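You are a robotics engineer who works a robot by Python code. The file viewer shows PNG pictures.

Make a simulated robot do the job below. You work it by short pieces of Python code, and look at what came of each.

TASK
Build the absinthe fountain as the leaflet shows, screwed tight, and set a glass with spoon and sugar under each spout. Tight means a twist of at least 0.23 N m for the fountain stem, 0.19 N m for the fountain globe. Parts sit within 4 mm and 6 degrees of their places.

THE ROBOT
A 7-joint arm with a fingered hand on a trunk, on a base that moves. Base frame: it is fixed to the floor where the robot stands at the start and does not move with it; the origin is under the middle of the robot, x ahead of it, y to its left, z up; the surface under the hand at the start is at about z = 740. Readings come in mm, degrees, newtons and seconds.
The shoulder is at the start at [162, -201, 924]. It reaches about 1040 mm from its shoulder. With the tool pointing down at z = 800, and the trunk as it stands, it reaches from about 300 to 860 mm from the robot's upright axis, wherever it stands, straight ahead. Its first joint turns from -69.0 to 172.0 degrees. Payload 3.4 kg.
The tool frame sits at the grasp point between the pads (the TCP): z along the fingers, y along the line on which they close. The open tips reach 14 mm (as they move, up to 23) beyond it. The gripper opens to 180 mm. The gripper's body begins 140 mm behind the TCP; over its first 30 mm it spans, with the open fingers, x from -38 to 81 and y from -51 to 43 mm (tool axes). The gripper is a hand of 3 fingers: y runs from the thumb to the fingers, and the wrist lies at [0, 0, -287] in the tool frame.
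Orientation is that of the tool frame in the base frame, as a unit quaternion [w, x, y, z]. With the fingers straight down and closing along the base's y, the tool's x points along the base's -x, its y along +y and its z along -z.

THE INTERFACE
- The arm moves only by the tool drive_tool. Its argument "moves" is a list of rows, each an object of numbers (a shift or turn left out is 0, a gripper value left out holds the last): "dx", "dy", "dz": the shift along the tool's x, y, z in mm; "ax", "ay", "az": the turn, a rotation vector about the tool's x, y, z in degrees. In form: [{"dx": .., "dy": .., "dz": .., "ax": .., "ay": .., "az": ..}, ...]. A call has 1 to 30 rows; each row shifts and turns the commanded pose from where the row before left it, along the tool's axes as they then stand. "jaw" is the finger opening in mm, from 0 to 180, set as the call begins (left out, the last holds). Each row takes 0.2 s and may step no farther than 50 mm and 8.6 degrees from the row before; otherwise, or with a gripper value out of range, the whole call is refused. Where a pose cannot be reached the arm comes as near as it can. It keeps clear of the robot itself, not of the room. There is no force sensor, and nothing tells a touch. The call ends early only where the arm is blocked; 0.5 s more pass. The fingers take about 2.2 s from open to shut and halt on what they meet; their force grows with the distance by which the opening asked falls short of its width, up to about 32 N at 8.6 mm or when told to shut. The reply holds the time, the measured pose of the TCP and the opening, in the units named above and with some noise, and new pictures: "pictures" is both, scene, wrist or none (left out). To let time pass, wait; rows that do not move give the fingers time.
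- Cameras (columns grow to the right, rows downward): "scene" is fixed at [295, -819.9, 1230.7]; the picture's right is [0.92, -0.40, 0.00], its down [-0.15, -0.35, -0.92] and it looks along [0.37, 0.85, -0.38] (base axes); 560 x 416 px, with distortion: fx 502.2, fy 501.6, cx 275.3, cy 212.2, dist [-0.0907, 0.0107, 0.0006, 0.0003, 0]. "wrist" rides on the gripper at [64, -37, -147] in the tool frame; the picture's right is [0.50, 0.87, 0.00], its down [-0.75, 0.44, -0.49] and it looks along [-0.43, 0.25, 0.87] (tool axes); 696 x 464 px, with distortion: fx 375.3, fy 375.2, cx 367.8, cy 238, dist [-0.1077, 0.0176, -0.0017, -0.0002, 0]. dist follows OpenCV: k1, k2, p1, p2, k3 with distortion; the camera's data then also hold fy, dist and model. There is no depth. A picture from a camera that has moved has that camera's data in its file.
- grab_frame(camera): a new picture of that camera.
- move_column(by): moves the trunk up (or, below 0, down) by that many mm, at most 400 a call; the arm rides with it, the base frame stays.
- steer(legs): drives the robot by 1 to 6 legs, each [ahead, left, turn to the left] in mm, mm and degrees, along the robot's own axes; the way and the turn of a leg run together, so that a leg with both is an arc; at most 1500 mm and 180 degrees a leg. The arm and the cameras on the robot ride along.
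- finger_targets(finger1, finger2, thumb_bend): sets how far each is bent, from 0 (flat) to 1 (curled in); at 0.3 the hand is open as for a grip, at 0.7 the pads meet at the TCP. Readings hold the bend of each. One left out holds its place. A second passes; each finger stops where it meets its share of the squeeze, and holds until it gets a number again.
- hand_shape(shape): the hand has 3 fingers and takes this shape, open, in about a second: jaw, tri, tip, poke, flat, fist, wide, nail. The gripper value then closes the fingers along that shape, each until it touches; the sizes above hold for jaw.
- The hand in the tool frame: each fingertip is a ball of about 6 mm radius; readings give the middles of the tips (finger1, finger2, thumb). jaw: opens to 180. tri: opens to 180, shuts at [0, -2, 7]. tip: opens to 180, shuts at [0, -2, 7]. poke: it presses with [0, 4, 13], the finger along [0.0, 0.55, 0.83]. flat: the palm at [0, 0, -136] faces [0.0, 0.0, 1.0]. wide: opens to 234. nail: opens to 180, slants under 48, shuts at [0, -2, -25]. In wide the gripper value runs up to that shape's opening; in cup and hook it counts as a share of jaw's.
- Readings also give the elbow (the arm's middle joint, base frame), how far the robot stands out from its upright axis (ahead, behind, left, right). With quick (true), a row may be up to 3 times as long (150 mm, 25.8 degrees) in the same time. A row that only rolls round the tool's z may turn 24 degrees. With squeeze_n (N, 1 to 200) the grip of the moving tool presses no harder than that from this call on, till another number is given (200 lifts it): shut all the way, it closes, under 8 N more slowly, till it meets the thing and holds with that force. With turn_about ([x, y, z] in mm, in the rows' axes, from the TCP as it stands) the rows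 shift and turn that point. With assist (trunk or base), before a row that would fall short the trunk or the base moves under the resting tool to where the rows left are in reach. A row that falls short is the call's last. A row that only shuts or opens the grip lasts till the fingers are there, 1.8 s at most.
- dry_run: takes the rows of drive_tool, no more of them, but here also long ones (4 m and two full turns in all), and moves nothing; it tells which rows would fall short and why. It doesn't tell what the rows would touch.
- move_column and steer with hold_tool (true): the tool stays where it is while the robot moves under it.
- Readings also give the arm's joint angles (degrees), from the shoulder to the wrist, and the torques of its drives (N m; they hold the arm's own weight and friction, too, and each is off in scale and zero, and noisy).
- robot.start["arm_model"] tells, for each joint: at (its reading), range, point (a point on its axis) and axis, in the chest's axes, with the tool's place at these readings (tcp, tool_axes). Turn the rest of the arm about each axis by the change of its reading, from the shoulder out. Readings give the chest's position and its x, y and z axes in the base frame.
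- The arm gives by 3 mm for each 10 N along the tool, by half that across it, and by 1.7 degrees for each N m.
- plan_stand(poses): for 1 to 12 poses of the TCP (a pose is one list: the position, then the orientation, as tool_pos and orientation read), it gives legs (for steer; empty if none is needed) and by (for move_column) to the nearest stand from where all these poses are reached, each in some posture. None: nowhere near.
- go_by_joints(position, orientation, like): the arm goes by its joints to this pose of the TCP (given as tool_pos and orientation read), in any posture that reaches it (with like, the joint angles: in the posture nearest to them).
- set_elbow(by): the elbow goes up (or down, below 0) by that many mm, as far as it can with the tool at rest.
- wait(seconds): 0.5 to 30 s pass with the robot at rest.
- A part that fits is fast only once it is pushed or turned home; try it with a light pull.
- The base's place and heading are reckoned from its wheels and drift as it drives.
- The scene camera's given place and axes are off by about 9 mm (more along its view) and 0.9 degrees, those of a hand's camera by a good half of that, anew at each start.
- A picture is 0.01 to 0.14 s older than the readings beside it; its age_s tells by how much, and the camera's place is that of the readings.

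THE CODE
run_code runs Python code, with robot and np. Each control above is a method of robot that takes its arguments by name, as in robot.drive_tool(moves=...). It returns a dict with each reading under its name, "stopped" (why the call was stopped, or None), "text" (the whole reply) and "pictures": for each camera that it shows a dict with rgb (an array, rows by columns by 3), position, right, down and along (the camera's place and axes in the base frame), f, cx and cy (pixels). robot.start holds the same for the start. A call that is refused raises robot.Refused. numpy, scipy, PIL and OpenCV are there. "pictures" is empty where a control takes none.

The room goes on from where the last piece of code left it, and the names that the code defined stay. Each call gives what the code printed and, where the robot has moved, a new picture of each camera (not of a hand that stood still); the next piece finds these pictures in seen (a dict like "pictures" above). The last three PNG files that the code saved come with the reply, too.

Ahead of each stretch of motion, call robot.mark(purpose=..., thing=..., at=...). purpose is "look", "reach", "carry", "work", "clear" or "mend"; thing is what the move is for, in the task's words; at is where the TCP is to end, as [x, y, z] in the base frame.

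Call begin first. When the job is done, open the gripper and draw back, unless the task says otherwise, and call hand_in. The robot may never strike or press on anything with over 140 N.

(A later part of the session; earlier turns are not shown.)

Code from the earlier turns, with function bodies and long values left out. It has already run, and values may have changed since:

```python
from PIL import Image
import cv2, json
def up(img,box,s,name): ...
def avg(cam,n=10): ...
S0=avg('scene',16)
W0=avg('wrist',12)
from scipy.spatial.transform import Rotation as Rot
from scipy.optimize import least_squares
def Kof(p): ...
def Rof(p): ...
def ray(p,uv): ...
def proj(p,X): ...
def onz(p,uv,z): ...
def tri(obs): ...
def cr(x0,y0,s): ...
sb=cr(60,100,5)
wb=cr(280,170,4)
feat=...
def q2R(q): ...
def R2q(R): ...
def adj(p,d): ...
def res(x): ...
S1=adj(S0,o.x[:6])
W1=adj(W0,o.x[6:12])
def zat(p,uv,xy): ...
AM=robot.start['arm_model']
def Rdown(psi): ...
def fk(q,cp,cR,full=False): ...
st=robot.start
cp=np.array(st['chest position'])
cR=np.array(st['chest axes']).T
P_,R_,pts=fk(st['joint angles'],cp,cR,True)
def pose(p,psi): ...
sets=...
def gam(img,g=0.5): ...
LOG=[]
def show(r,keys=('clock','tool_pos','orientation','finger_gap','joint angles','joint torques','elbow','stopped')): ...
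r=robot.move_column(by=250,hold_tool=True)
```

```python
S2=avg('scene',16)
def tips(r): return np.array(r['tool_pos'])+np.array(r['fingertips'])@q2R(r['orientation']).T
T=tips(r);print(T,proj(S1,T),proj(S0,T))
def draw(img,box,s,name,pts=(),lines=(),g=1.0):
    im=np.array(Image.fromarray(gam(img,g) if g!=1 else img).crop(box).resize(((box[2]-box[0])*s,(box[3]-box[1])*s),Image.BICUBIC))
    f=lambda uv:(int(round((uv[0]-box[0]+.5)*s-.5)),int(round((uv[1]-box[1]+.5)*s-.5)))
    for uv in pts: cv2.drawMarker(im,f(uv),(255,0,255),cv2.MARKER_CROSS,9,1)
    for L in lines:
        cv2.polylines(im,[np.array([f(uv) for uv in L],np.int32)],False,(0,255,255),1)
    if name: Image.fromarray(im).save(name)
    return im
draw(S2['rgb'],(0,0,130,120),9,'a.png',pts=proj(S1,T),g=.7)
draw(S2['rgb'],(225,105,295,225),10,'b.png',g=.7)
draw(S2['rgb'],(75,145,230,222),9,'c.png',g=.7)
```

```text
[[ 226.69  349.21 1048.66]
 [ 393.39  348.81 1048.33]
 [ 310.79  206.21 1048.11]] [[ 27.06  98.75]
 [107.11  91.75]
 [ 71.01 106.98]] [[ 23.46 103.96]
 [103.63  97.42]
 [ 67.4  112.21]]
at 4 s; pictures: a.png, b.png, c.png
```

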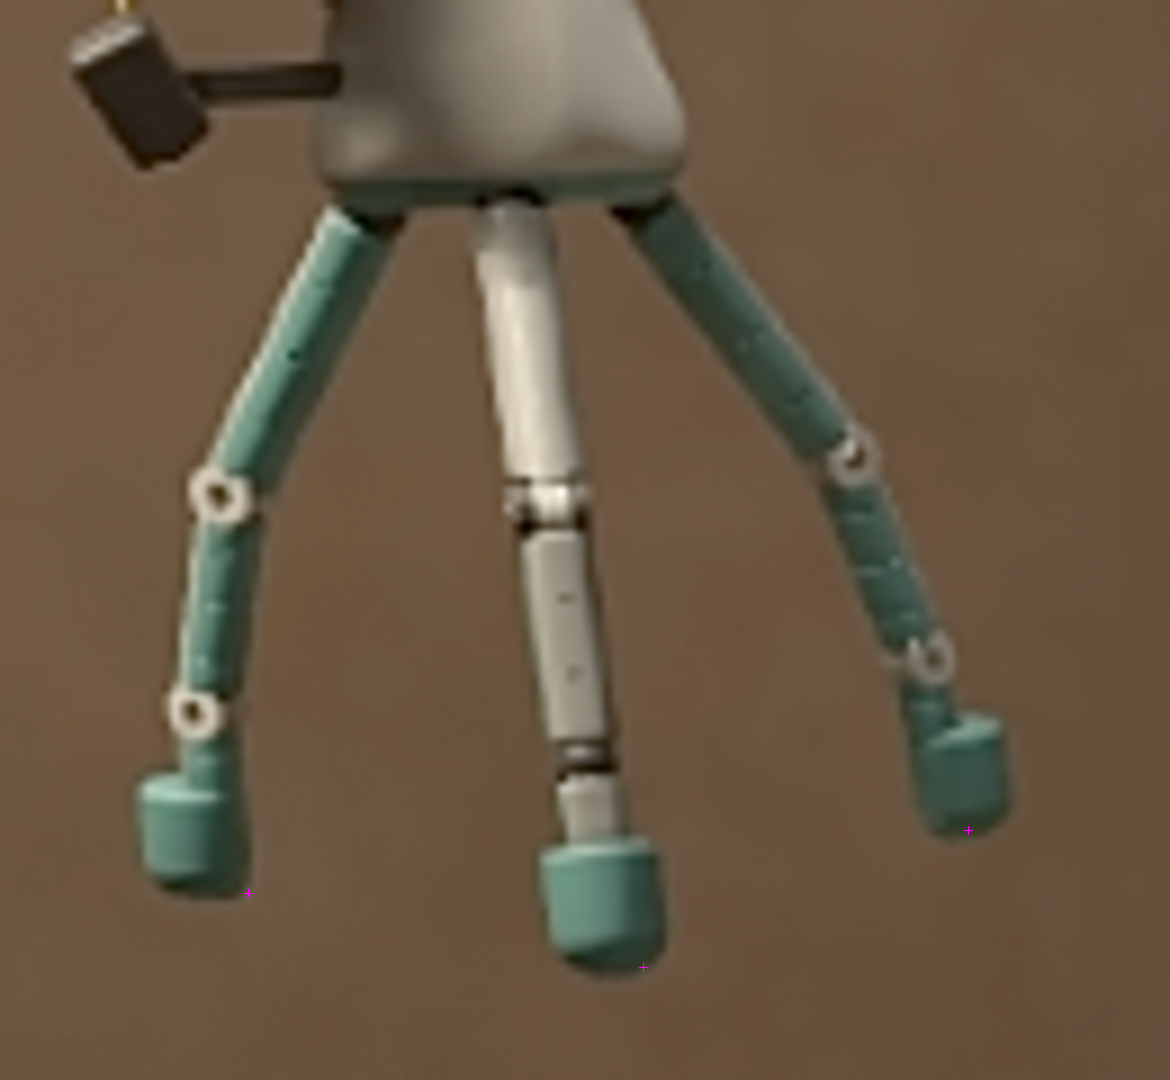

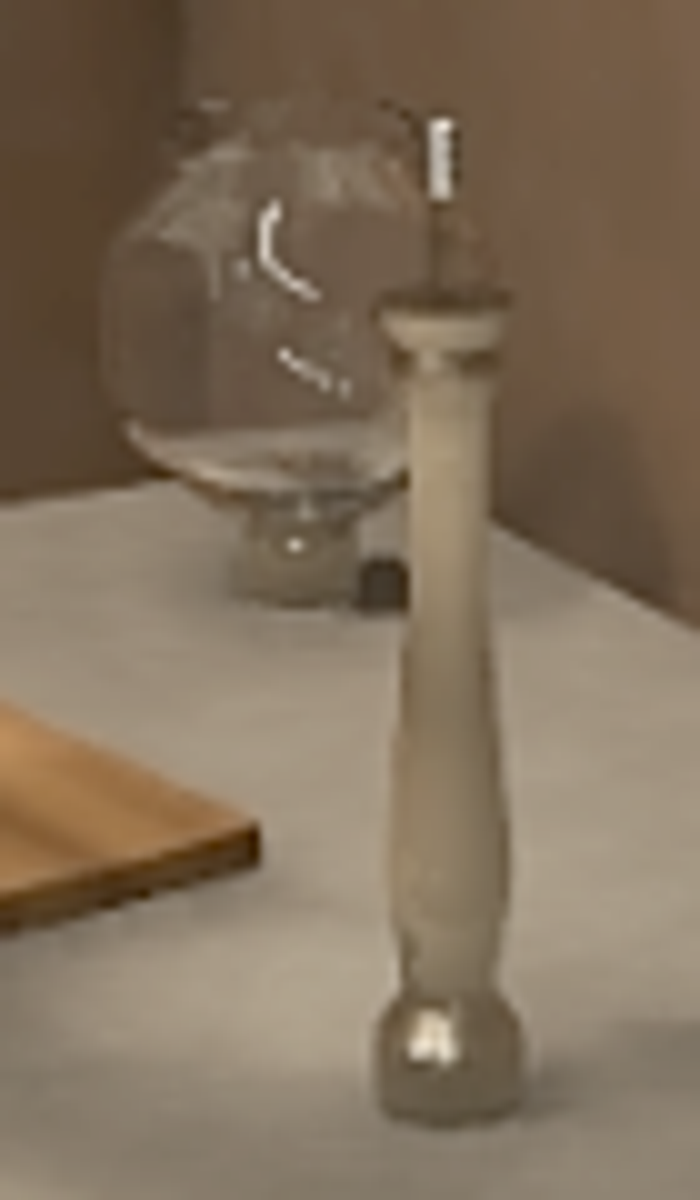

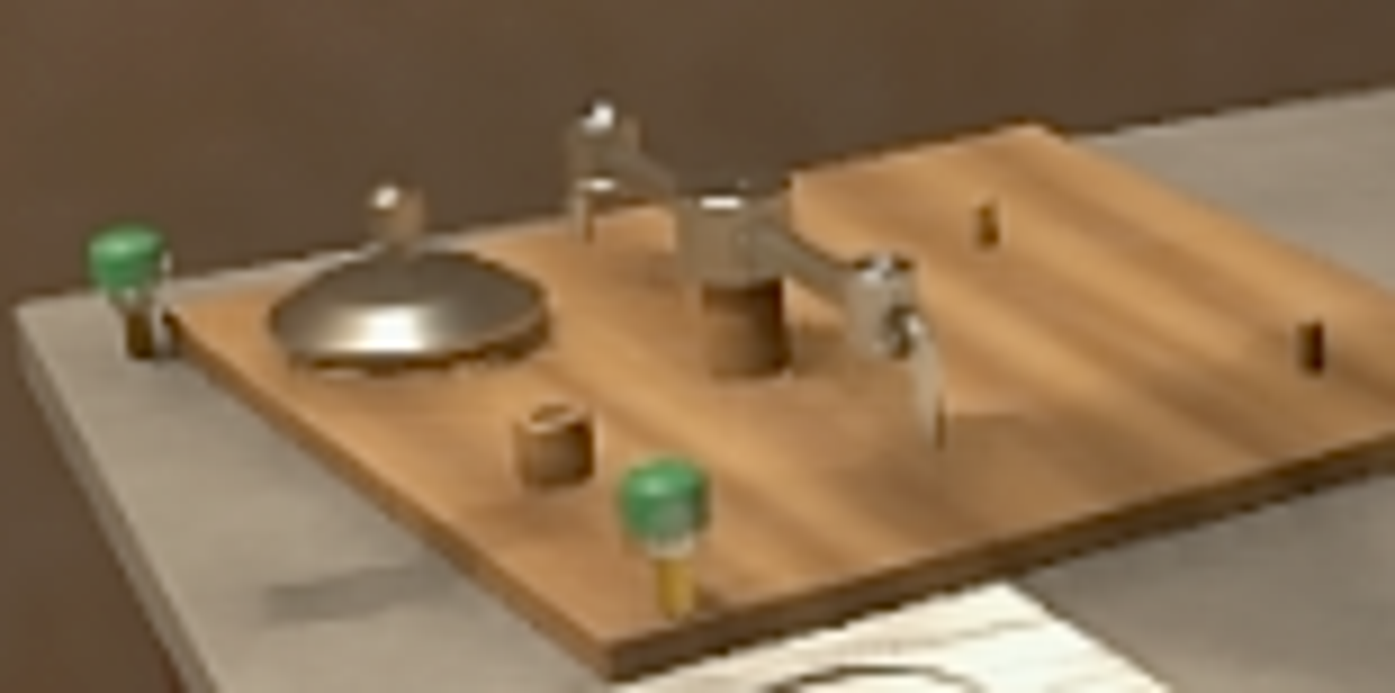

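```python
from scipy.spatial.transform import Slerp
from scipy.interpolate import PchipInterpolator
class G: pass
def sync(r):
    G.r=r;G.p=np.array(r['tool_pos'],float);G.R=q2R(r['orientation'])
sync(r)
def psi_of(R): 
    M=np.diag([-1.,1,-1])@R; return np.degrees(np.arctan2(M[1,0]-M[0,1],M[0,0]+M[1,1]))
def rows_for(poses,p0=None,R0=None):
    p=G.p if p0 is None else p0;R=G.R if R0 is None else R0;rows=[]
    for p2,R2 in poses:
        d=R.T@(p2-p);a=Rot.from_matrix(R.T@R2).as_rotvec(degrees=True)
        rows.append(dict(dx=float(d[0]),dy=float(d[1]),dz=float(d[2]),ax=float(a[0]),ay=float(a[1]),az=float(a[2])));p,R=p2,R2
    return rows
def path(way,v=35,w=7.5,ease=True):
    # way: list of (pos,R); smooth path from the commanded pose through them
    Ps=[G.p]+[np.array(a,float) for a,b in way];Rs=[G.R]+[b for a,b in way]
    t=[0]
    for i in range(1,len(Ps)):
        t.append(t[-1]+max(np.linalg.norm(Ps[i]-Ps[i-1])/v,np.degrees(Rot.from_matrix(Rs[i-1].T@Rs[i]).magnitude())/w,1e-3))
    f=PchipInterpolator(t,np.array(Ps)) ;sl=Slerp(t,Rot.from_matrix(Rs))
    n=max(1,int(np.ceil(t[-1])))
    while True:
        wts=np.ones(n)
        if ease and n>=4: wts[0]=.55;wts[-1]=.4;wts[-2]=.8
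        u=np.minimum(np.cumsum(wts)/wts.sum()*t[-1],t[-1])
        poses=[(f(x),sl(x).as_matrix()) for x in u];rows=rows_for(poses)
        if all(np.linalg.norm([q['dx'],q['dy'],q['dz']])<=min(49,v*1.25) and np.linalg.norm([q['ax'],q['ay'],q['az']])<=min(8.5,w*1.15) for q in rows): return poses
        n+=1
def run(poses,**kw):
    for i in range(0,len(poses),30):
        ch=poses[i:i+30];r=robot.drive_tool(moves=rows_for(ch),**kw);LOG.append(r);G.r=r
        G.p,G.R=np.array(ch[-1][0],float),ch[-1][1]
        if r['stopped']: print('STOPPED',r['text']);sync(r);break
    return r
def go(way,v=35,w=7.5,**kw):
    r=run(path(way,v,w),**kw);rep(r);return r
def rep(r):
    R=q2R(r['orientation']);e=np.array(r['tool_pos'])-G.p
    print('t',r['clock'],'pos',r['tool_pos'],'err',e,'psi %.1f'%psi_of(R),'rot err',Rot.from_matrix(G.R.T@R).as_rotvec(degrees=True),'gap',r['finger_gap'],'\n  q',r['joint angles'],'tau',r['joint torques'],'elbow',r['elbow'],'\n  tips',r['fingertips'],r['stopped'] or '')
def dry(way,**kw): 
    ps=path(way,**kw);print(robot.dry_run(moves=rows_for(ps[:30]))['text'])
V={}  # views: name -> (picture, stand, readings)
V['w0']=(W0,0,robot.start)
G.stand=0
def snap(name,n=6,scene=False):
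    p=avg('wrist',n);V[name]=(p,G.stand,G.r)
    if scene: V['s_'+name]=(avg('scene',n),G.stand,G.r)
    return p
way=[((560,150,1095),Rdown(-55))]
dry(way)
robot.mark(purpose='reach',thing='fountain stem',at=[732,234,900])
r=go(way)
snap('w1',scene=True);
```

```text
every row is in reach
fingertips at the last pose, as now bent (base frame): [[472.0, 109.0, 1089.0], [567.0, 245.0, 1089.0], [638.0, 95.0, 1089.0]]
t 6.8 pos [557.9, 147.4, 1094.2] err [-2.1 -2.6 -0.8] psi -55.0 rot err [ 0.31 -0.1  -0.03] gap 180.0 
  q [111.4, 1.7, -81.9, 81.4, 105.5, -100.8, -62.8] tau [24.44, 2.63, 8.2, -1.37, -0.82, 0.08, -0.01] elbow [413.0, -181.4, 1312.8] 
  tips [[83.6, 47.5, 7.1], [-83.1, 47.1, 7.1], [-0.5, -95.5, 7.2]]
at 7 s; pictures: scene, wrist
```

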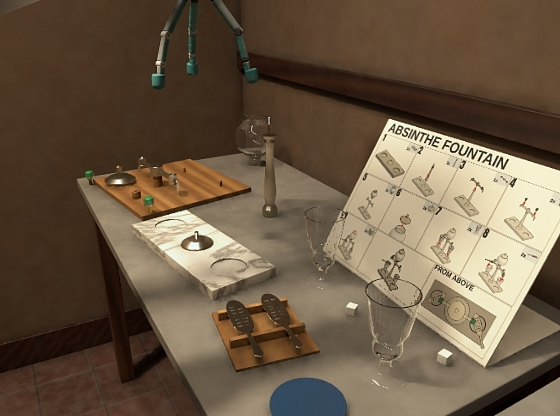

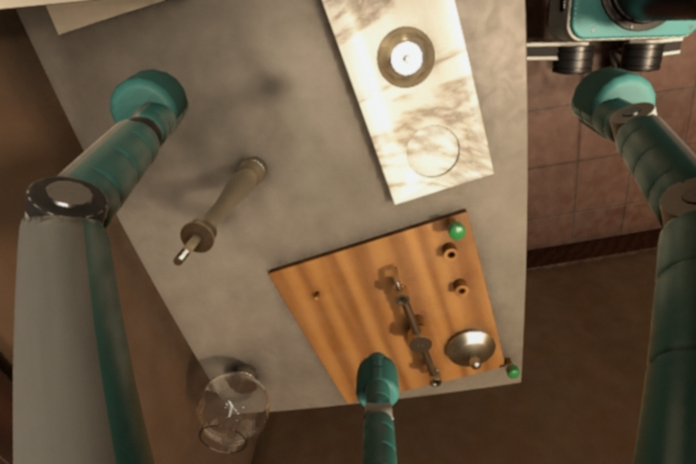

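```python
p=V['w1'][0]
draw(p['rgb'],(310,0,530,260),5,'a.png')
draw(p['rgb'],(260,195,540,420),5,'b.png',g=.8)
draw(p['rgb'],(160,140,290,464),4,'c.png',g=.7)
```

```text
at 7 s; pictures: a.png, b.png, c.png
```

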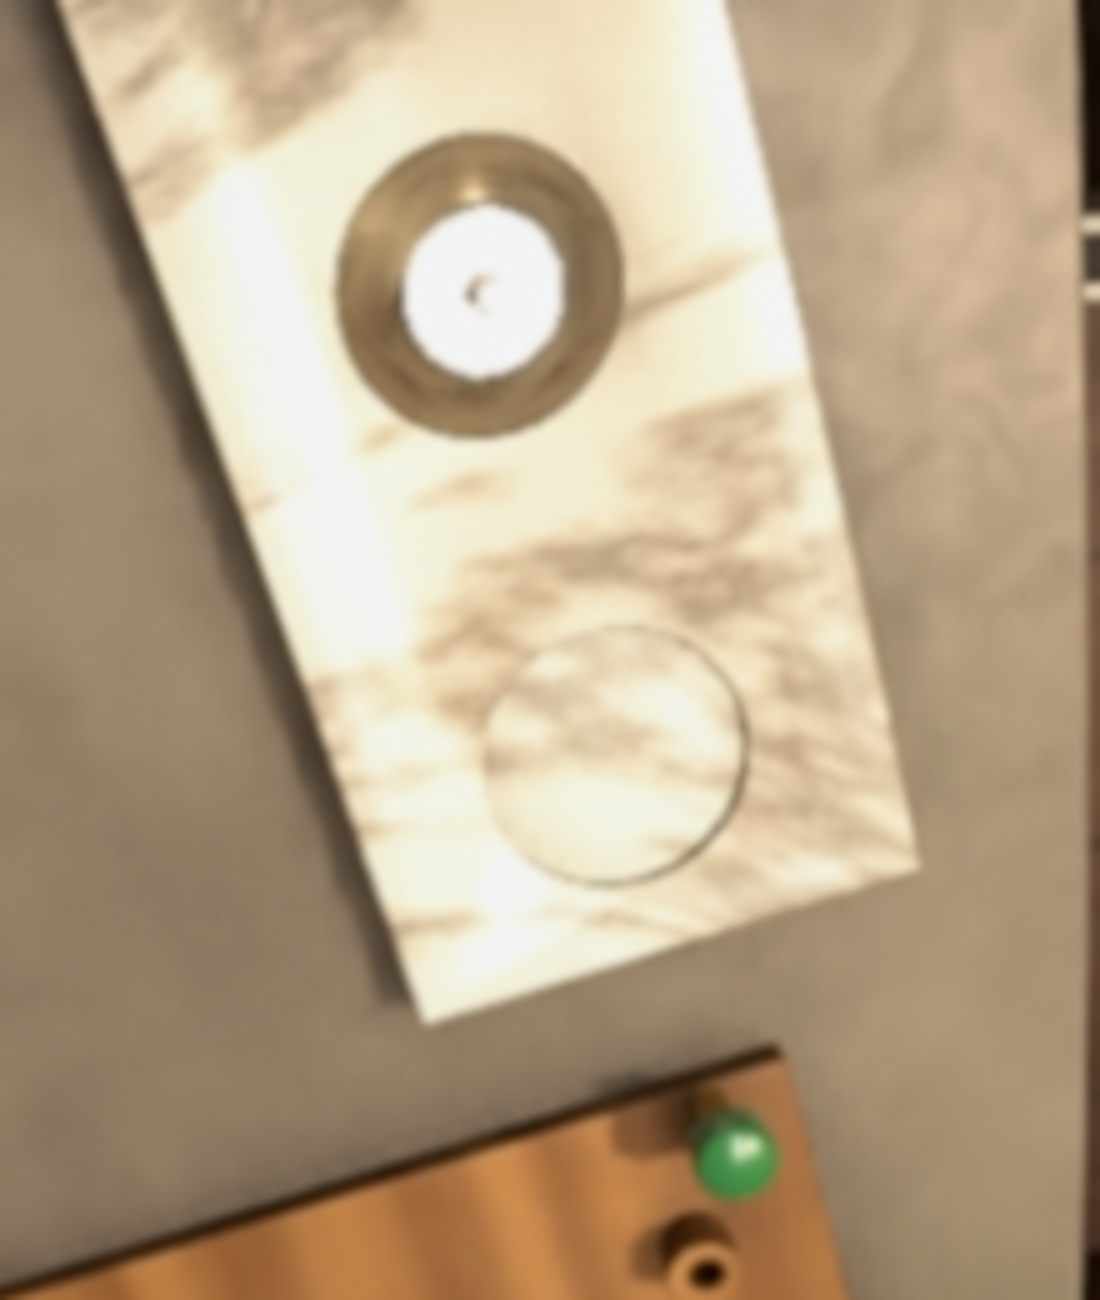

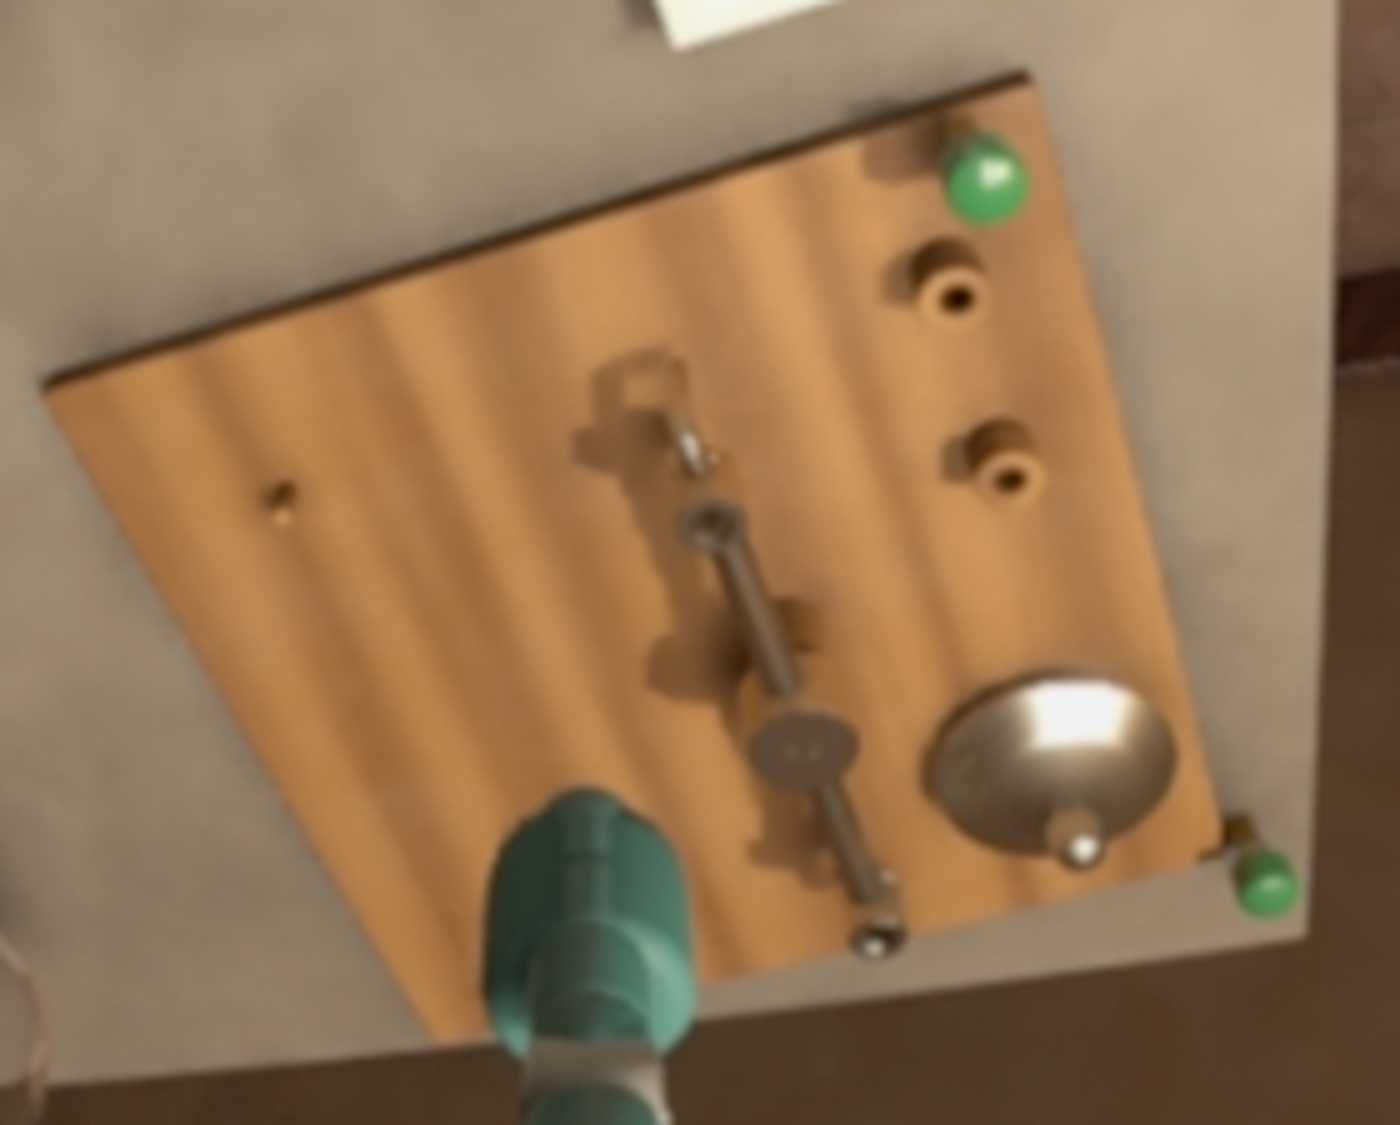

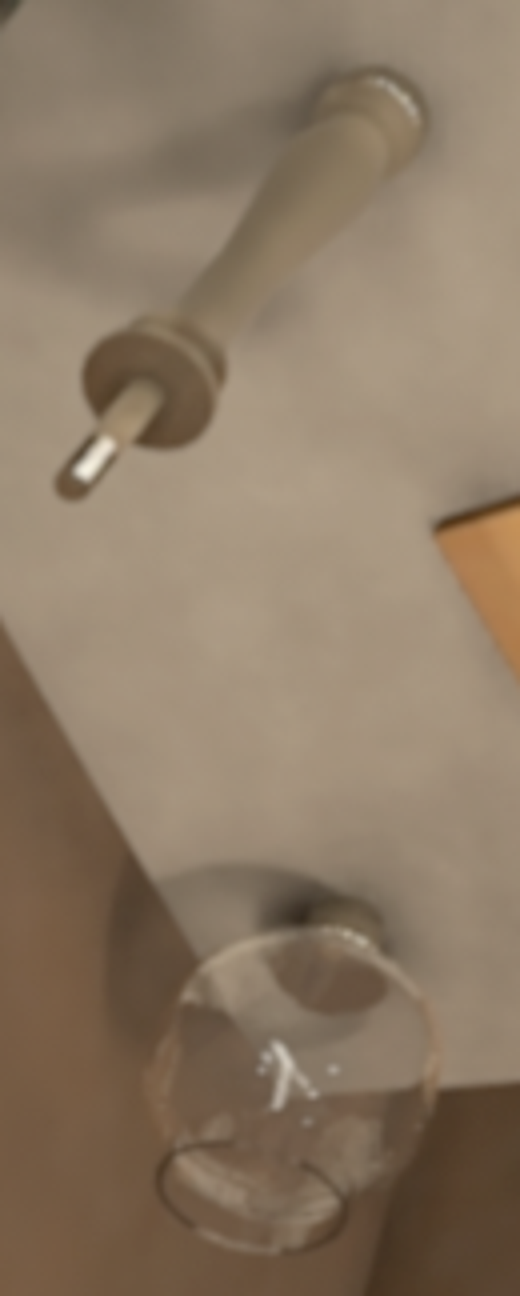

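```python
OBS=[] # (view, name, uv, sigma)
V['s0']=(S2,0,LOG[0])
for k,(a,b) in feat.items():
    if k in('cup1','tray_nl','stemball'): continue
    OBS.append(('s0',k,a,.4));OBS.append(('w0',k,b,.5))
a1=cr(310,0,5);b1=cr(260,195,5);c1=cr(160,140,4);sS=cr(225,105,10)
for k,uv in {'marb_nl':a1(919,868),'marb_fl':a1(425,1025),'tray_nr':b1(1033,83),'tray_fr':b1(42,393),'tray_fl':b1(438,1046),'tapA':b1(985,181),'tapB':b1(1266,884),'lidknob':b1(1076,839),'hubtop':b1(803,750),'tablecorner':b1(1305,935),'pin1':b1(283,514),'valveR':b1(712,522),'valveL':b1(877,938),'cup1':b1(955,298),'cup2':b1(1009,478),'stemtop':c1(72,483),'collar':c1(149,388),'stud':a1(488,296)}.items(): OBS.append(('w1',k,uv,.5))
OBS+=[('w0','cup1',wb(325,278),.5),('w0','cup2',wb(528,326),.5),('s0','cup2',sb(382,455),.4),('s0','stemtop',sS(443,120),.4),('s0','collar',sS(446,302),.4),('s0','marb_fr',sb(1076,832),.4)]
TIPOBS=[('s0',i,cr(0,0,9)(*uv)) for i,uv in enumerate([(190,835),(965,778),(604,905)])]
draw(V['s_w1'][0]['rgb'],(140,0,270,100),9,'a.png',pts=proj(S1,tips(V['s_w1'][2])),g=.7)
print(proj(S1,tips(V['s_w1'][2])))
```

```text
[[162.49  87.26]
 [194.5   74.27]
 [250.25  81.3 ]]
at 7 s; pictures: a.png
```

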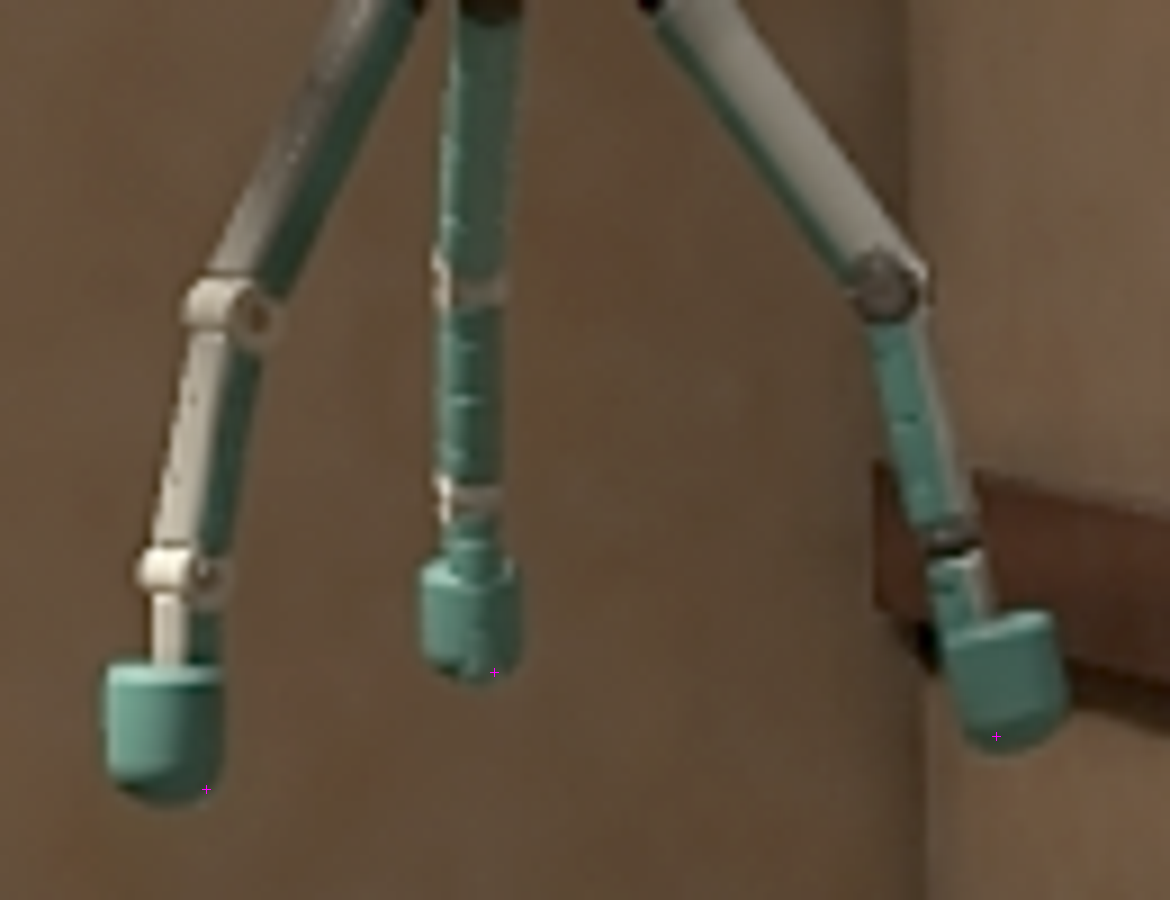

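```python
TIPOBS+=[('s_w1',i,cr(140,0,9)(*uv)) for i,uv in enumerate([(165,730),(471,622),(1006,682)])]
G.cal=dict(s=np.zeros(6),w=np.zeros(6),drift={0:np.zeros(3)},th=np.array([7.,-2]),view={})
G.L={}
GROUPS=[['marb_nl','marb_fl','marb_nr','marb_fr'],['tray_nr','tray_fr','tray_fl'],['pin1','pin2'],['valveR','valveL'],['cup1','cup2']]
VERT=[['stemtop','collar']]
# "world" is the frame of stand 0; drift[s] maps the odometry frame of stand s to the world
def DT(d):
    R=Rot.from_euler('z',d[2],degrees=True).as_matrix();c=np.array([500.,200,0])
    return R,c-R@c+np.array([d[0],d[1],0])
def o2w(X,s=None,cal=None):
    R,t=DT((cal or G.cal)['drift'][G.stand if s is None else s]);return np.array(X)@R.T+t
def w2o(X,s=None):
    R,t=DT(G.cal['drift'][G.stand if s is None else s]);return (np.array(X)-t)@R
def cam(name,cal=None):
    cal=cal or G.cal;p,s,r=V[name]
    if name[0]=='s': return adj(p,cal['s'])
    p=adj(p,cal['w']+cal['view'].get(name,0));R,t=DT(cal['drift'][s])
    p['position']=R@p['position']+t
    for k in('right','down','along'): p[k]=R@p[k]
    return p
def thimbles(r,th):
    t=np.array(r['fingertips'],float);u=np.array([[.866,.5,0],[-.866,.5,0],[0,-1,0]])
    return np.array(r['tool_pos'])+(t+u*th[0]+[0,0,th[1]])@q2R(r['orientation']).T
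def bundle(verbose=True):
    names=sorted({o[1] for o in OBS});stands=sorted({V[o[0]][1] for o in OBS}-{0});vs=sorted({o[0] for o in OBS if o[0][0]=='w'})
    for s in stands: G.cal['drift'].setdefault(s,np.zeros(3))
    for n in names:
        if n not in G.L:
            ob=[(cam(o[0]),o[2]) for o in OBS if o[1]==n]
            G.L[n]=tri(ob)[0] if len(ob)>1 else onz(*ob[0],760)
    byv={}
    for o in OBS: byv.setdefault(o[0],[]).append(o)
    def unpack(x):
        cal=dict(s=x[:6],w=x[6:12],th=x[12:14],drift={0:np.zeros(3)},view={});i=14
        for s in stands: cal['drift'][s]=x[i:i+3];i+=3
        for v in vs: cal['view'][v]=x[i:i+6];i+=6
        return cal,dict(zip(names,x[i:].reshape(-1,3)))
    L0={n:G.L[n].copy() for n in names}
    def res(x,detail=False):
        cal,L=unpack(x);r=[];det=[]
        for v,os in byv.items():
            e=proj(cam(v,cal),[L[o[1]] for o in os])-[o[2] for o in os];r.append((e/np.array([o[3] for o in os])[:,None]).ravel())
            if detail: det+=[(v,o[1],ee) for o,ee in zip(os,e)]
        sc=adj(S2,cal['s']);cache={}
        for v,i,uv in TIPOBS:
            if v not in cache: cache[v]=proj(sc,o2w(thimbles(V[v][2],cal['th']),V[v][1],cal))
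            e=cache[v][i]-uv;r.append(e/.5)
            if detail: det.append((v,'tip%d'%i,e))
        r+=[cal['s'][:3]/7,cal['s'][3:]/.7,cal['w'][:3]/3.5,cal['w'][3:]/.4,(cal['th']-[7,-2])/[3,1.5]]
        for s in stands: r.append(cal['drift'][s]/[20,20,2])
        for v in vs: r.append(cal['view'][v]/[.3,.3,.3,.04,.04,.04])
        for g in GROUPS:
            z=np.array([L[k][2] for k in g if k in L]);r.append((z-z.mean())/.3)
        for g in VERT:
            z=np.array([L[k][:2] for k in g if k in L]);r.append((z-z.mean(0)).ravel()/.3)
        r.append(np.concatenate([(L[n]-L0[n])/200 for n in names]))
        return det if detail else np.concatenate(r)
    x0=np.concatenate([G.cal['s'],G.cal['w'],G.cal['th']]+[G.cal['drift'][s] for s in stands]+[G.cal['view'].get(v,np.zeros(6)) for v in vs]+[G.L[n] for n in names])
    o=least_squares(res,x0,loss='soft_l1',f_scale=1.5,x_scale='jac',max_nfev=40)
    dr=dict(G.cal['drift']);G.cal,L=unpack(o.x);dr.update(G.cal['drift']);G.cal['drift']=dr;G.L.update(L)
    sd=np.sqrt(np.diag(np.linalg.pinv(o.jac.T@o.jac)));sc,sL=unpack(sd)
    print('cost',o.cost,'n',len(o.fun),'\nscene',G.cal['s'],'\nwrist',G.cal['w'],'+-',sc['w'],'th',G.cal['th'],'\ndrift',G.cal['drift'])
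    if verbose:
        for n in names: print(' ',n,L[n],'+-',sL[n])
    print('big:',[(v,n,e.round(1).tolist()) for v,n,e in res(o.x,True) if np.abs(e).max()>1.0])
bundle()
```

```text
cost 32.246272885819934 n 230 
scene [ 4.6   3.36 13.96 -0.78 -0.58 -0.11] 
wrist [-4.27  0.25  6.89  0.39 -0.4  -0.08] +- [1.51 1.55 2.16 0.14 0.15 0.16] th [ 5.1  -3.03] 
drift {0: array([0., 0., 0.])}
  collar [733.44 230.92 932.88] +- [1.08 1.43 2.17]
  cup1 [464.86 374.5  766.04] +- [0.89 0.99 2.21]
  cup2 [446.65 442.15 766.05] +- [0.89 1.08 2.2 ]
  hubtop [516.58 514.25 803.58] +- [1.13 1.51 2.57]
  lidknob [421.55 580.53 788.74] +- [1.07 1.61 2.39]
  marb_fl [543.49 293.95 753.84] +- [0.99 1.09 2.04]
  marb_fr [630.09 -43.91 753.73] +- [1.75 2.66 2.05]
  marb_nl [406.38 258.04 753.62] +- [1.01 1.1  2.03]
  marb_nr [496.54 -82.8  753.73] +- [1.58 2.12 2.02]
  pin1 [674.93 442.71 758.98] +- [1.19 1.27 2.47]
  pin2 [611.79 600.79 758.92] +- [1.55 1.75 2.47]
  stemtop [733.33 230.94 974.68] +- [1.09 1.44 2.09]
  stud [518.48 106.54 781.19] +- [1.07 1.39 2.21]
  tablecorner [306.36 714.56 730.79] +- [1.39 2.54 2.82]
  tapA [460.28 327.13 781.95] +- [0.84 1.   2.13]
  tapB [342.01 639.49 766.55] +- [1.21 2.09 2.62]
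  tray_fl [660.29 731.7  744.79] +- [1.68 1.98 2.29]
  tray_fr [748.6  400.28 744.78] +- [1.29 1.33 2.28]
  tray_nr [439.56 316.65 744.67] +- [0.89 1.03 2.25]
  valveL [491.41 605.92 805.09] +- [1.13 1.48 2.19]
  valveR [541.01 420.77 805.05] +- [0.89 1.05 2.17]
big: [('s0', 'hubtop', [-0.2, -1.5])]
at 7 s; pictures: none, as the robot has not moved
```

```python
print('globe',tri([(cam('s0'),sS(282,315)),(cam('w1'),c1(293,1070))]))
robot.mark(purpose='reach',thing='fountain stem',at=[733,231,900])
r=robot.steer(legs=[[124,348,30]],hold_tool=True);LOG.append(r);print(r['text']);sync(r)
G.stand=1;G.cal['drift'][1]=np.zeros(3)
snap('w2',scene=True);
```

```text
globe (array([843.74, 625.67, 825.16]), [2.5, 2.5])
clock: 13.7
tool_pos: [560.3, 158.9, 1092.5]
orientation: [0.001, -0.466, 0.885, 0.0]
finger_gap: 180.0
shape: jaw
bend: [0.3, 0.3, 0.3]
fingertips: [[83.6, 47.5, 7.1], [-83.1, 47.1, 7.1], [-0.5, -95.5, 7.2]]
joint angles: [110.1, 78.1, -72.9, 129.0, 114.4, -112.8, -63.9]
joint torques: [11.53, -3.76, 7.14, -1.72, -0.77, -0.08, -0.1]
elbow: [413.3, -137.2, 1237.4]
trunk travel left (down, up): [-302.0, 241.0]
robot x, y, heading: [38.5, 315.9, 25.5]
stands out: [462.0, 276.0, 253.0, 653.0]
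chest position: [61.3, 318.0, 1194.4]
chest axes: [[0.9006, 0.4285, -0.0723], [-0.4293, 0.9031, 0.0052], [0.0676, 0.0263, 0.9974]]
cut short: leg 1
at 14 s; pictures: scene, wrist
```

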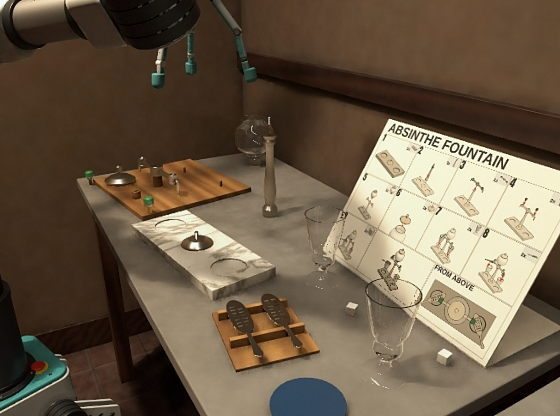

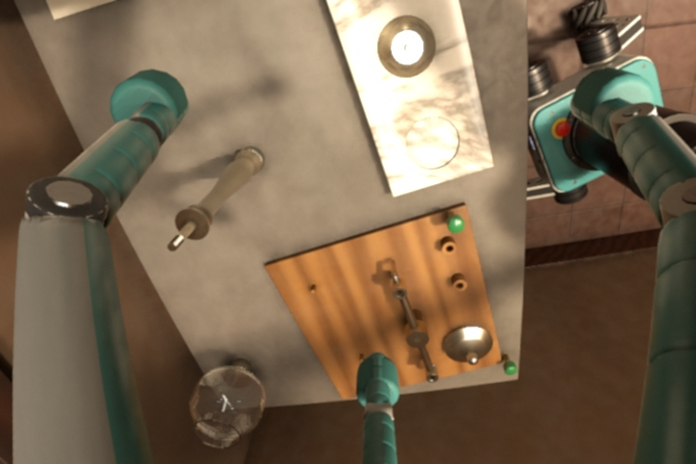

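```python
def gray(img): return cv2.cvtColor(img,cv2.COLOR_RGB2GRAY).astype(np.float32)
def rays(p,uv):
    x=cv2.undistortPointsIter(np.array(uv,float).reshape(-1,1,2),Kof(p),np.array(p['dist']),None,None,(3,30,1e-9)).reshape(-1,2)
    d=np.c_[x,np.ones(len(x))]@Rof(p).T;return d/np.linalg.norm(d,axis=1)[:,None]
def onzs(p,uv,z):
    d=rays(p,uv);return p['position']+d*((z-p['position'][2])/d[:,2])[:,None]
def transfer(uvA,z,A,B,h=7,srch=8):
    cA,cB=cam(A),cam(B);X=onz(cA,uvA,z)
    if (X-cB['position'])@cB['along']<50: return None
    uv=proj(cB,X)[0];H,W=cB['rgb'].shape[:2]
    if np.degrees(np.arccos(np.dot((X-cB['position'])/np.linalg.norm(X-cB['position']),cB['along'])))>55: return None
    c=np.round(uv).astype(int);m=h+srch
    if c[0]<m or c[1]<m or c[0]>=W-m or c[1]>=H-m: return None
    g=np.stack(np.meshgrid(np.arange(-h,h+1),np.arange(-h,h+1)),-1).reshape(-1,2)+uv
    mp=proj(cA,onzs(cB,g,z)).reshape(2*h+1,2*h+1,2).astype(np.float32)
    T=cv2.remap(cA['rgb'].astype(np.float32),mp[...,0],mp[...,1],cv2.INTER_CUBIC)
    I=cB['rgb'][c[1]-m:c[1]+m+1,c[0]-m:c[0]+m+1].astype(np.float32)
    M=cv2.matchTemplate(I,T,cv2.TM_CCOEFF_NORMED);j,i=np.unravel_index(M.argmax(),M.shape)
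    if i in(0,M.shape[1]-1) or j in(0,M.shape[0]-1): return None
    N=M[j-1:j+2,i-1:i+2];gx=(N[1,2]-N[1,0])/2;gy=(N[2,1]-N[0,1])/2
    Hs=np.array([[N[1,2]+N[1,0]-2*N[1,1],(N[2,2]+N[0,0]-N[0,2]-N[2,0])/4],[0,N[2,1]+N[0,1]-2*N[1,1]]]);Hs[1,0]=Hs[0,1]
    d=-np.linalg.solve(Hs,[gx,gy])
    if np.abs(d).max()>1: d=np.zeros(2)
    return c+np.array([i-srch,j-srch])+d,float(M.max()),uv
def auto(A,B,thr=.9,names=None,sig=.5,**kw):
    have={o[1] for o in OBS if o[0]==B}
    for o in [o for o in OBS if o[0]==A]:
        if o[1] in have or (names and o[1] not in names): continue
        t=transfer(o[2],G.L[o[1]][2],A,B,**kw)
        if t is None: continue
        ok=t[1]>thr
        print(o[1],t[0],'d',t[0]-t[2],'%.2f'%t[1],'' if ok else 'skip')
        if ok: OBS.append((B,o[1],tuple(t[0]),sig))
auto('w1','w2',sig=.4)
bundle()
```

```text
marb_nl [493.07 166.07] d [0.71 1.33] 0.99 
marb_fl [393.17 196.79] d [0.63 0.62] 1.00 
tray_nr [465.16 204.59] d [0.45 1.15] 0.98 
tray_fr [263.95 265.92] d [-0.23 -0.01] 1.00 
tray_fl [342.94 399.69] d [-0.84  0.41] 0.99 
tapA [455.39 223.76] d [0.34 0.98] 0.98 
tapB [509.8 367.9] d [-0.88  1.41] 0.99 
lidknob [472.01 358.08] d [-0.61  1.09] 1.00 
hubtop [417.21 338.47] d [-0.54 -0.04] 0.73 skip
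tablecorner [517.42 378.5 ] d [-0.89  1.32] 0.98 
pin1 [312.68 290.82] d [-0.19  0.22] 0.98 
valveR [399.55 292.54] d [-0.07  0.69] 0.96 
valveL [431.65 377.91] d [-0.83  1.02] 0.96 
cup1 [448.92 247.89] d [0.1  1.01] 1.00 
cup2 [459.16 284.65] d [-0.34  1.01] 0.94 
stemtop [172.1  246.23] d [ 0.78 -0.79] 0.98 
collar [192.4  222.93] d [ 0.99 -1.17] 0.98 
stud [407.73  47.85] d [1.63 0.98] 0.93 
cost 36.90995792245973 n 273 
scene [ 5.02  3.04 14.21 -0.8  -0.61 -0.11] 
wrist [-4.19  0.29  6.94  0.43 -0.39 -0.09] +- [1.44 1.47 2.13 0.12 0.15 0.16] th [ 5.07 -2.99] 
drift {0: array([0., 0., 0.]), 1: array([ 1.22, -0.79,  0.37])}
  collar [733.1  230.51 932.82] +- [1.03 1.4  2.12]
  cup1 [464.65 374.53 765.86] +- [0.8  0.94 2.15]
  cup2 [446.4  442.11 765.87] +- [0.82 1.01 2.14]
  hubtop [516.35 514.32 803.32] +- [1.11 1.5  2.54]
  lidknob [421.33 580.73 788.7 ] +- [1.01 1.51 2.31]
  marb_fl [542.52 293.93 754.  ] +- [0.84 1.03 2.02]
  marb_fr [629.96 -44.06 753.86] +- [1.74 2.65 2.03]
  marb_nl [406.32 258.25 753.73] +- [0.96 1.05 2.01]
  marb_nr [496.44 -82.72 753.83] +- [1.56 2.09 2.01]
  pin1 [675.01 443.01 758.78] +- [1.04 1.2  2.41]
  pin2 [611.45 600.8  758.72] +- [1.52 1.73 2.42]
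  stemtop [732.97 230.61 974.79] +- [1.04 1.4  2.03]
  stud [518.64 106.34 780.73] +- [1.04 1.33 2.26]
  tablecorner [305.91 714.   731.11] +- [1.37 2.33 2.7 ]
  tapA [460.17 327.23 781.77] +- [0.78 0.95 2.09]
  tapB [341.78 639.64 766.1 ] +- [1.18 1.93 2.5 ]
  tray_fl [659.79 731.71 744.67] +- [1.58 1.87 2.24]
  tray_fr [748.51 400.44 744.65] +- [1.18 1.23 2.23]
  tray_nr [439.32 316.76 744.57] +- [0.85 0.98 2.2 ]
  valveL [491.23 605.96 804.86] +- [1.05 1.39 2.14]
  valveR [540.63 420.59 804.84] +- [0.78 0.98 2.13]
big: [('s0', 'hubtop', [-0.2, -1.5]), ('w0', 'pin1', [0.1, 1.1])]
at 14 s; pictures: none, as the robot has not moved
```

```python
t=w2o([733,230.6,1020])
way=[(t+[-25,-10,30],Rdown(-95)),(t,Rdown(-110))]
dry(way)
robot.mark(purpose='reach',thing='fountain stem',at=[733,231,874])
r=go(way,jaw=100)
snap('w3',scene=True);
```

```text
every row is in reach
fingertips at the last pose, as now bent (base frame): [[712.0, 137.0, 1015.0], [656.0, 293.0, 1015.0], [819.0, 264.0, 1015.0]]
t 16.4 pos [730.5, 231.8, 1019.7] err [-1.48  1.91 -0.3 ] psi -109.8 rot err [-0.12  0.23  0.21] gap 99.5 
  q [98.3, 59.2, -76.4, 99.9, 94.6, -106.6, -132.8] tau [20.65, -1.0, 9.32, 0.31, -0.65, -0.13, 0.01] elbow [498.9, -37.2, 1211.1] 
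  tips [[48.7, 28.1, 6.9], [-49.6, 27.6, 7.0], [0.0, -55.8, 7.0]]
at 16 s; pictures: scene, wrist
```

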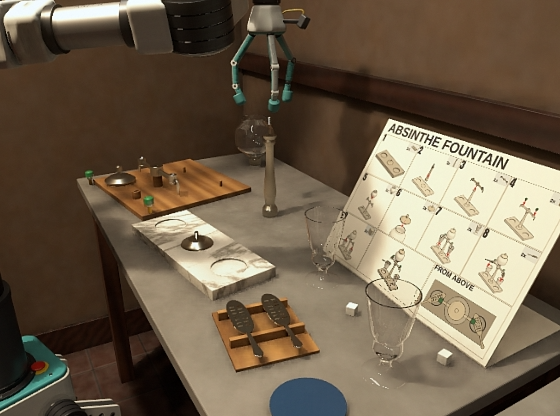

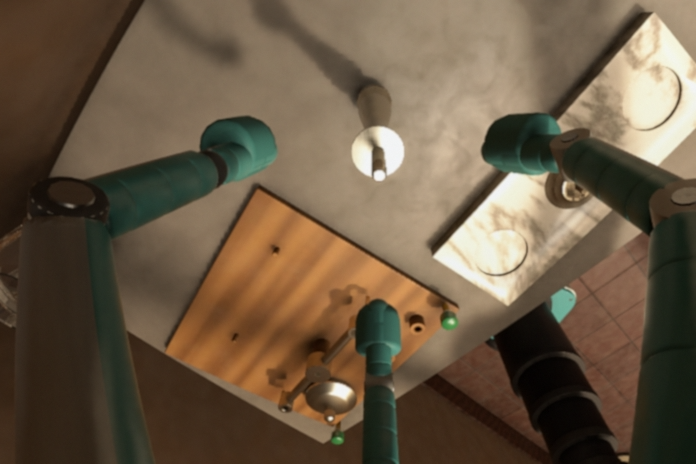

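```python
auto('w1','w3',sig=.5,thr=.88)
draw(V['s_w3'][0]['rgb'],(215,0,325,150),8,'a.png',pts=proj(cam('s0'),o2w(tips(G.r))),g=.7)
c=cam('w3')
draw(c['rgb'],(330,70,430,195),8,'b.png',pts=proj(c,[G.L['stemtop'],G.L['collar']]))
draw(c['rgb'],(420,0,696,340),4,'c.png',pts=proj(c,list(G.L.values())))
```

```text
marb_nl [507.17 305.78] d [0.31 1.07] 0.94 
marb_fl [432.01 257.1 ] d [0.58 0.91] 0.93 
tray_nr [456.49 307.23] d [-1.99 -0.64] 0.85 skip
tray_fr [252.86 185.5 ] d [-4.15 -2.33] 0.81 skip
tray_fl [165.29 353.53] d [1.17 1.39] 0.98 
tapA [448.4  321.29] d [-0.63  0.78] 0.81 skip
tapB [337.06 437.28] d [-0.68  0.75] 0.57 skip
lidknob [330.69 416.08] d [1.   1.82] 0.79 skip
hubtop [317.89 374.07] d [0.74 0.84] 0.60 skip
tablecorner [322.88 442.77] d [-0.6   0.59] 0.94 
pin1 [270.7 252.1] d [-3.79 -1.54] 0.89 
valveR [363.43 336.44] d [6.78 4.55] 0.46 skip
valveL [284.98 408.3 ] d [-0.61  0.88] 0.82 skip
cup1 [417.54 328.41] d [0.14 0.79] 0.86 skip
collar [370.72 151.26] d [-7.4  -0.49] 0.80 skip
stud [577.36 190.48] d [-4.61  0.41] 0.47 skip
at 16 s; pictures: a.png, b.png, c.png
```

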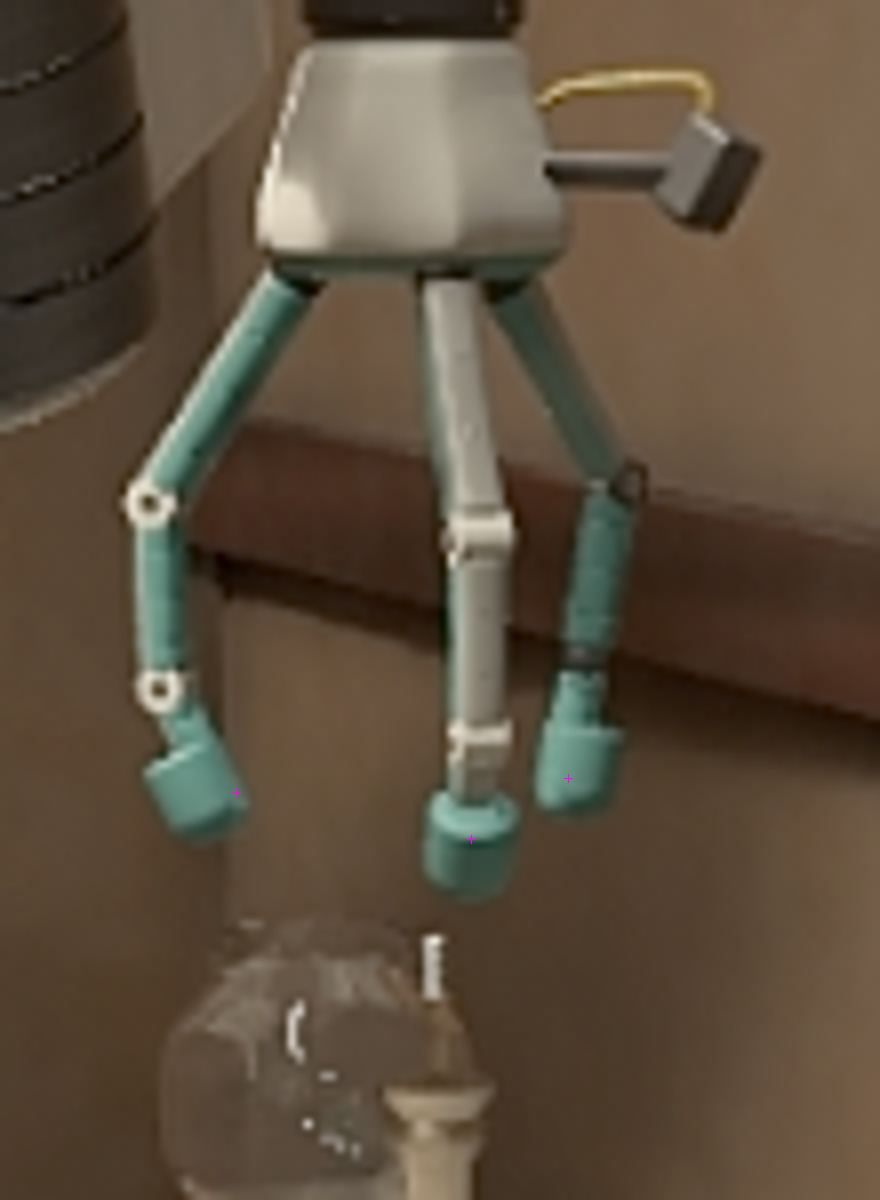

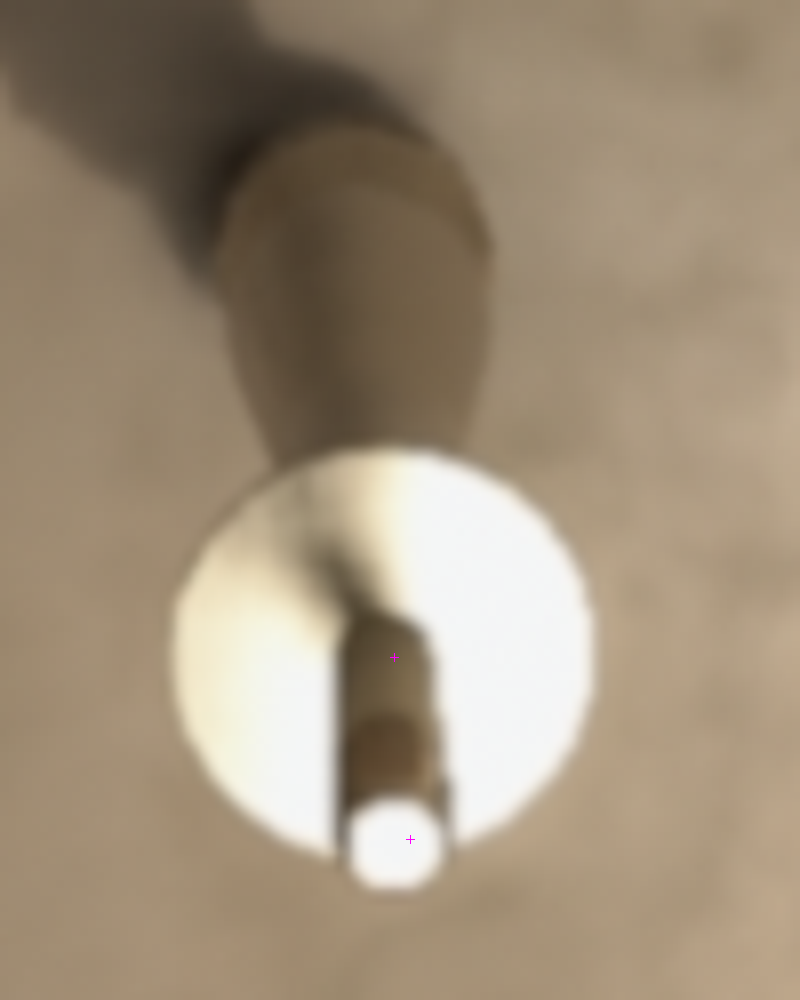

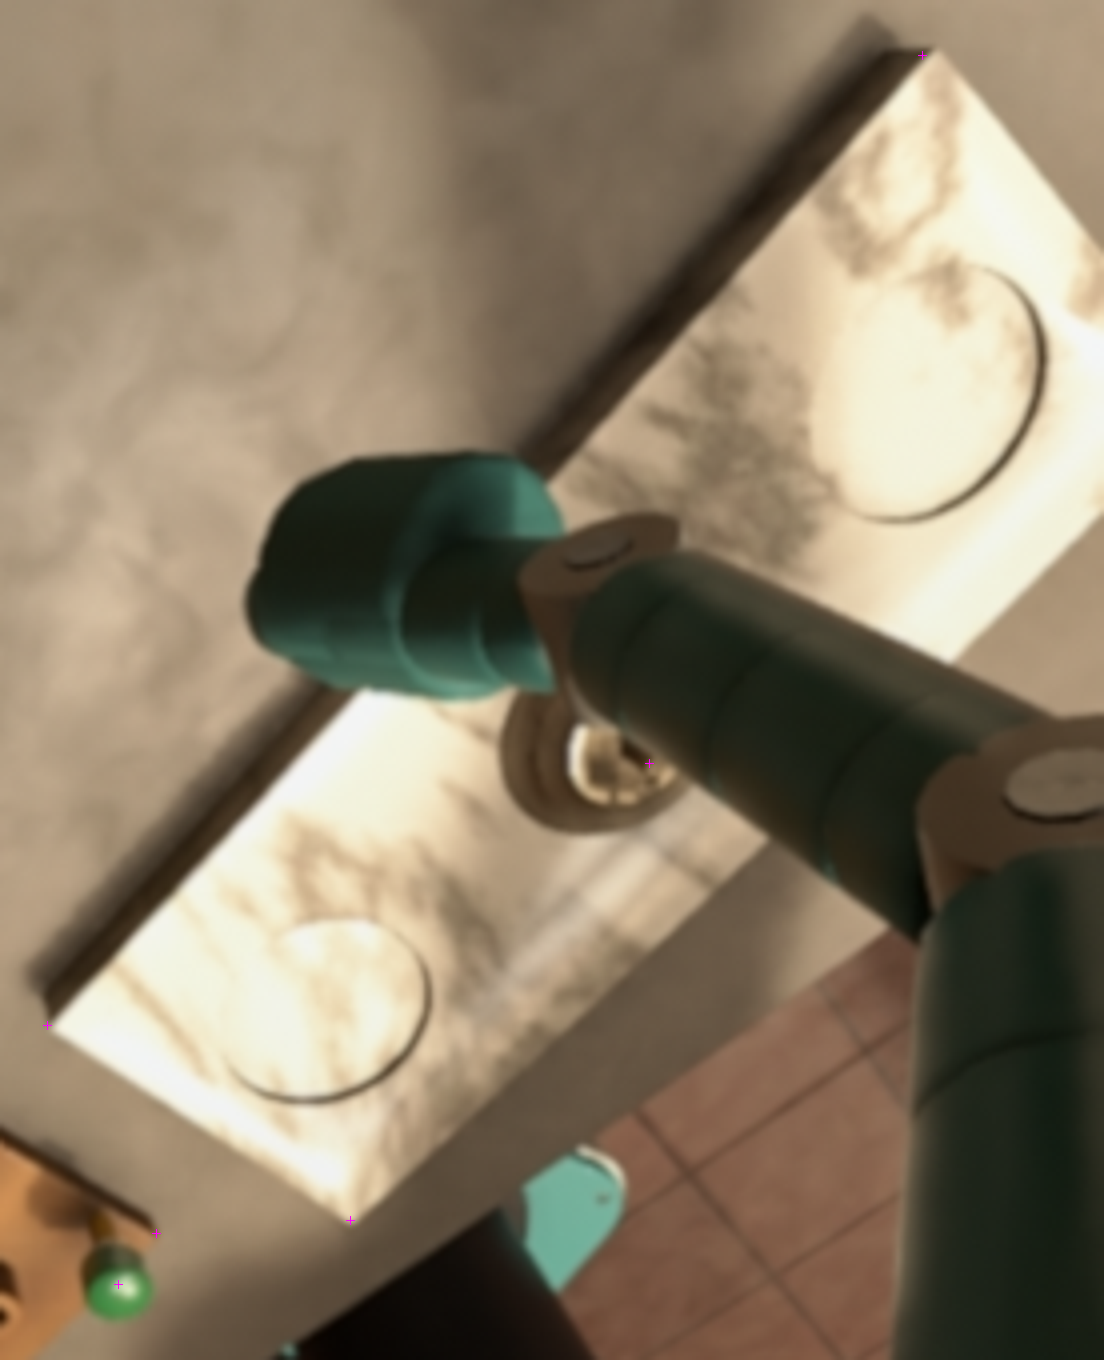

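```python
def rm(v,n): OBS[:]=[o for o in OBS if not(o[0]==v and o[1]==n)]
def add(v,f,d,sig=.5):
    for k,uv in d.items(): rm(v,k);OBS.append((v,k,f(*uv),sig))
rm('w3','pin1')
add('w3',cr(330,70,8),{'stemtop':(396,845),'collar':(384,655)},.3)
add('w3',cr(420,0,4),{'marb_fr':(938,49),'marb_fl':(49,1026),'marb_nl':(352,1224)})
draw(c['rgb'],(155,175,475,455),4,'a.png',g=.8)
```

```text
at 16 s; pictures: a.png
```

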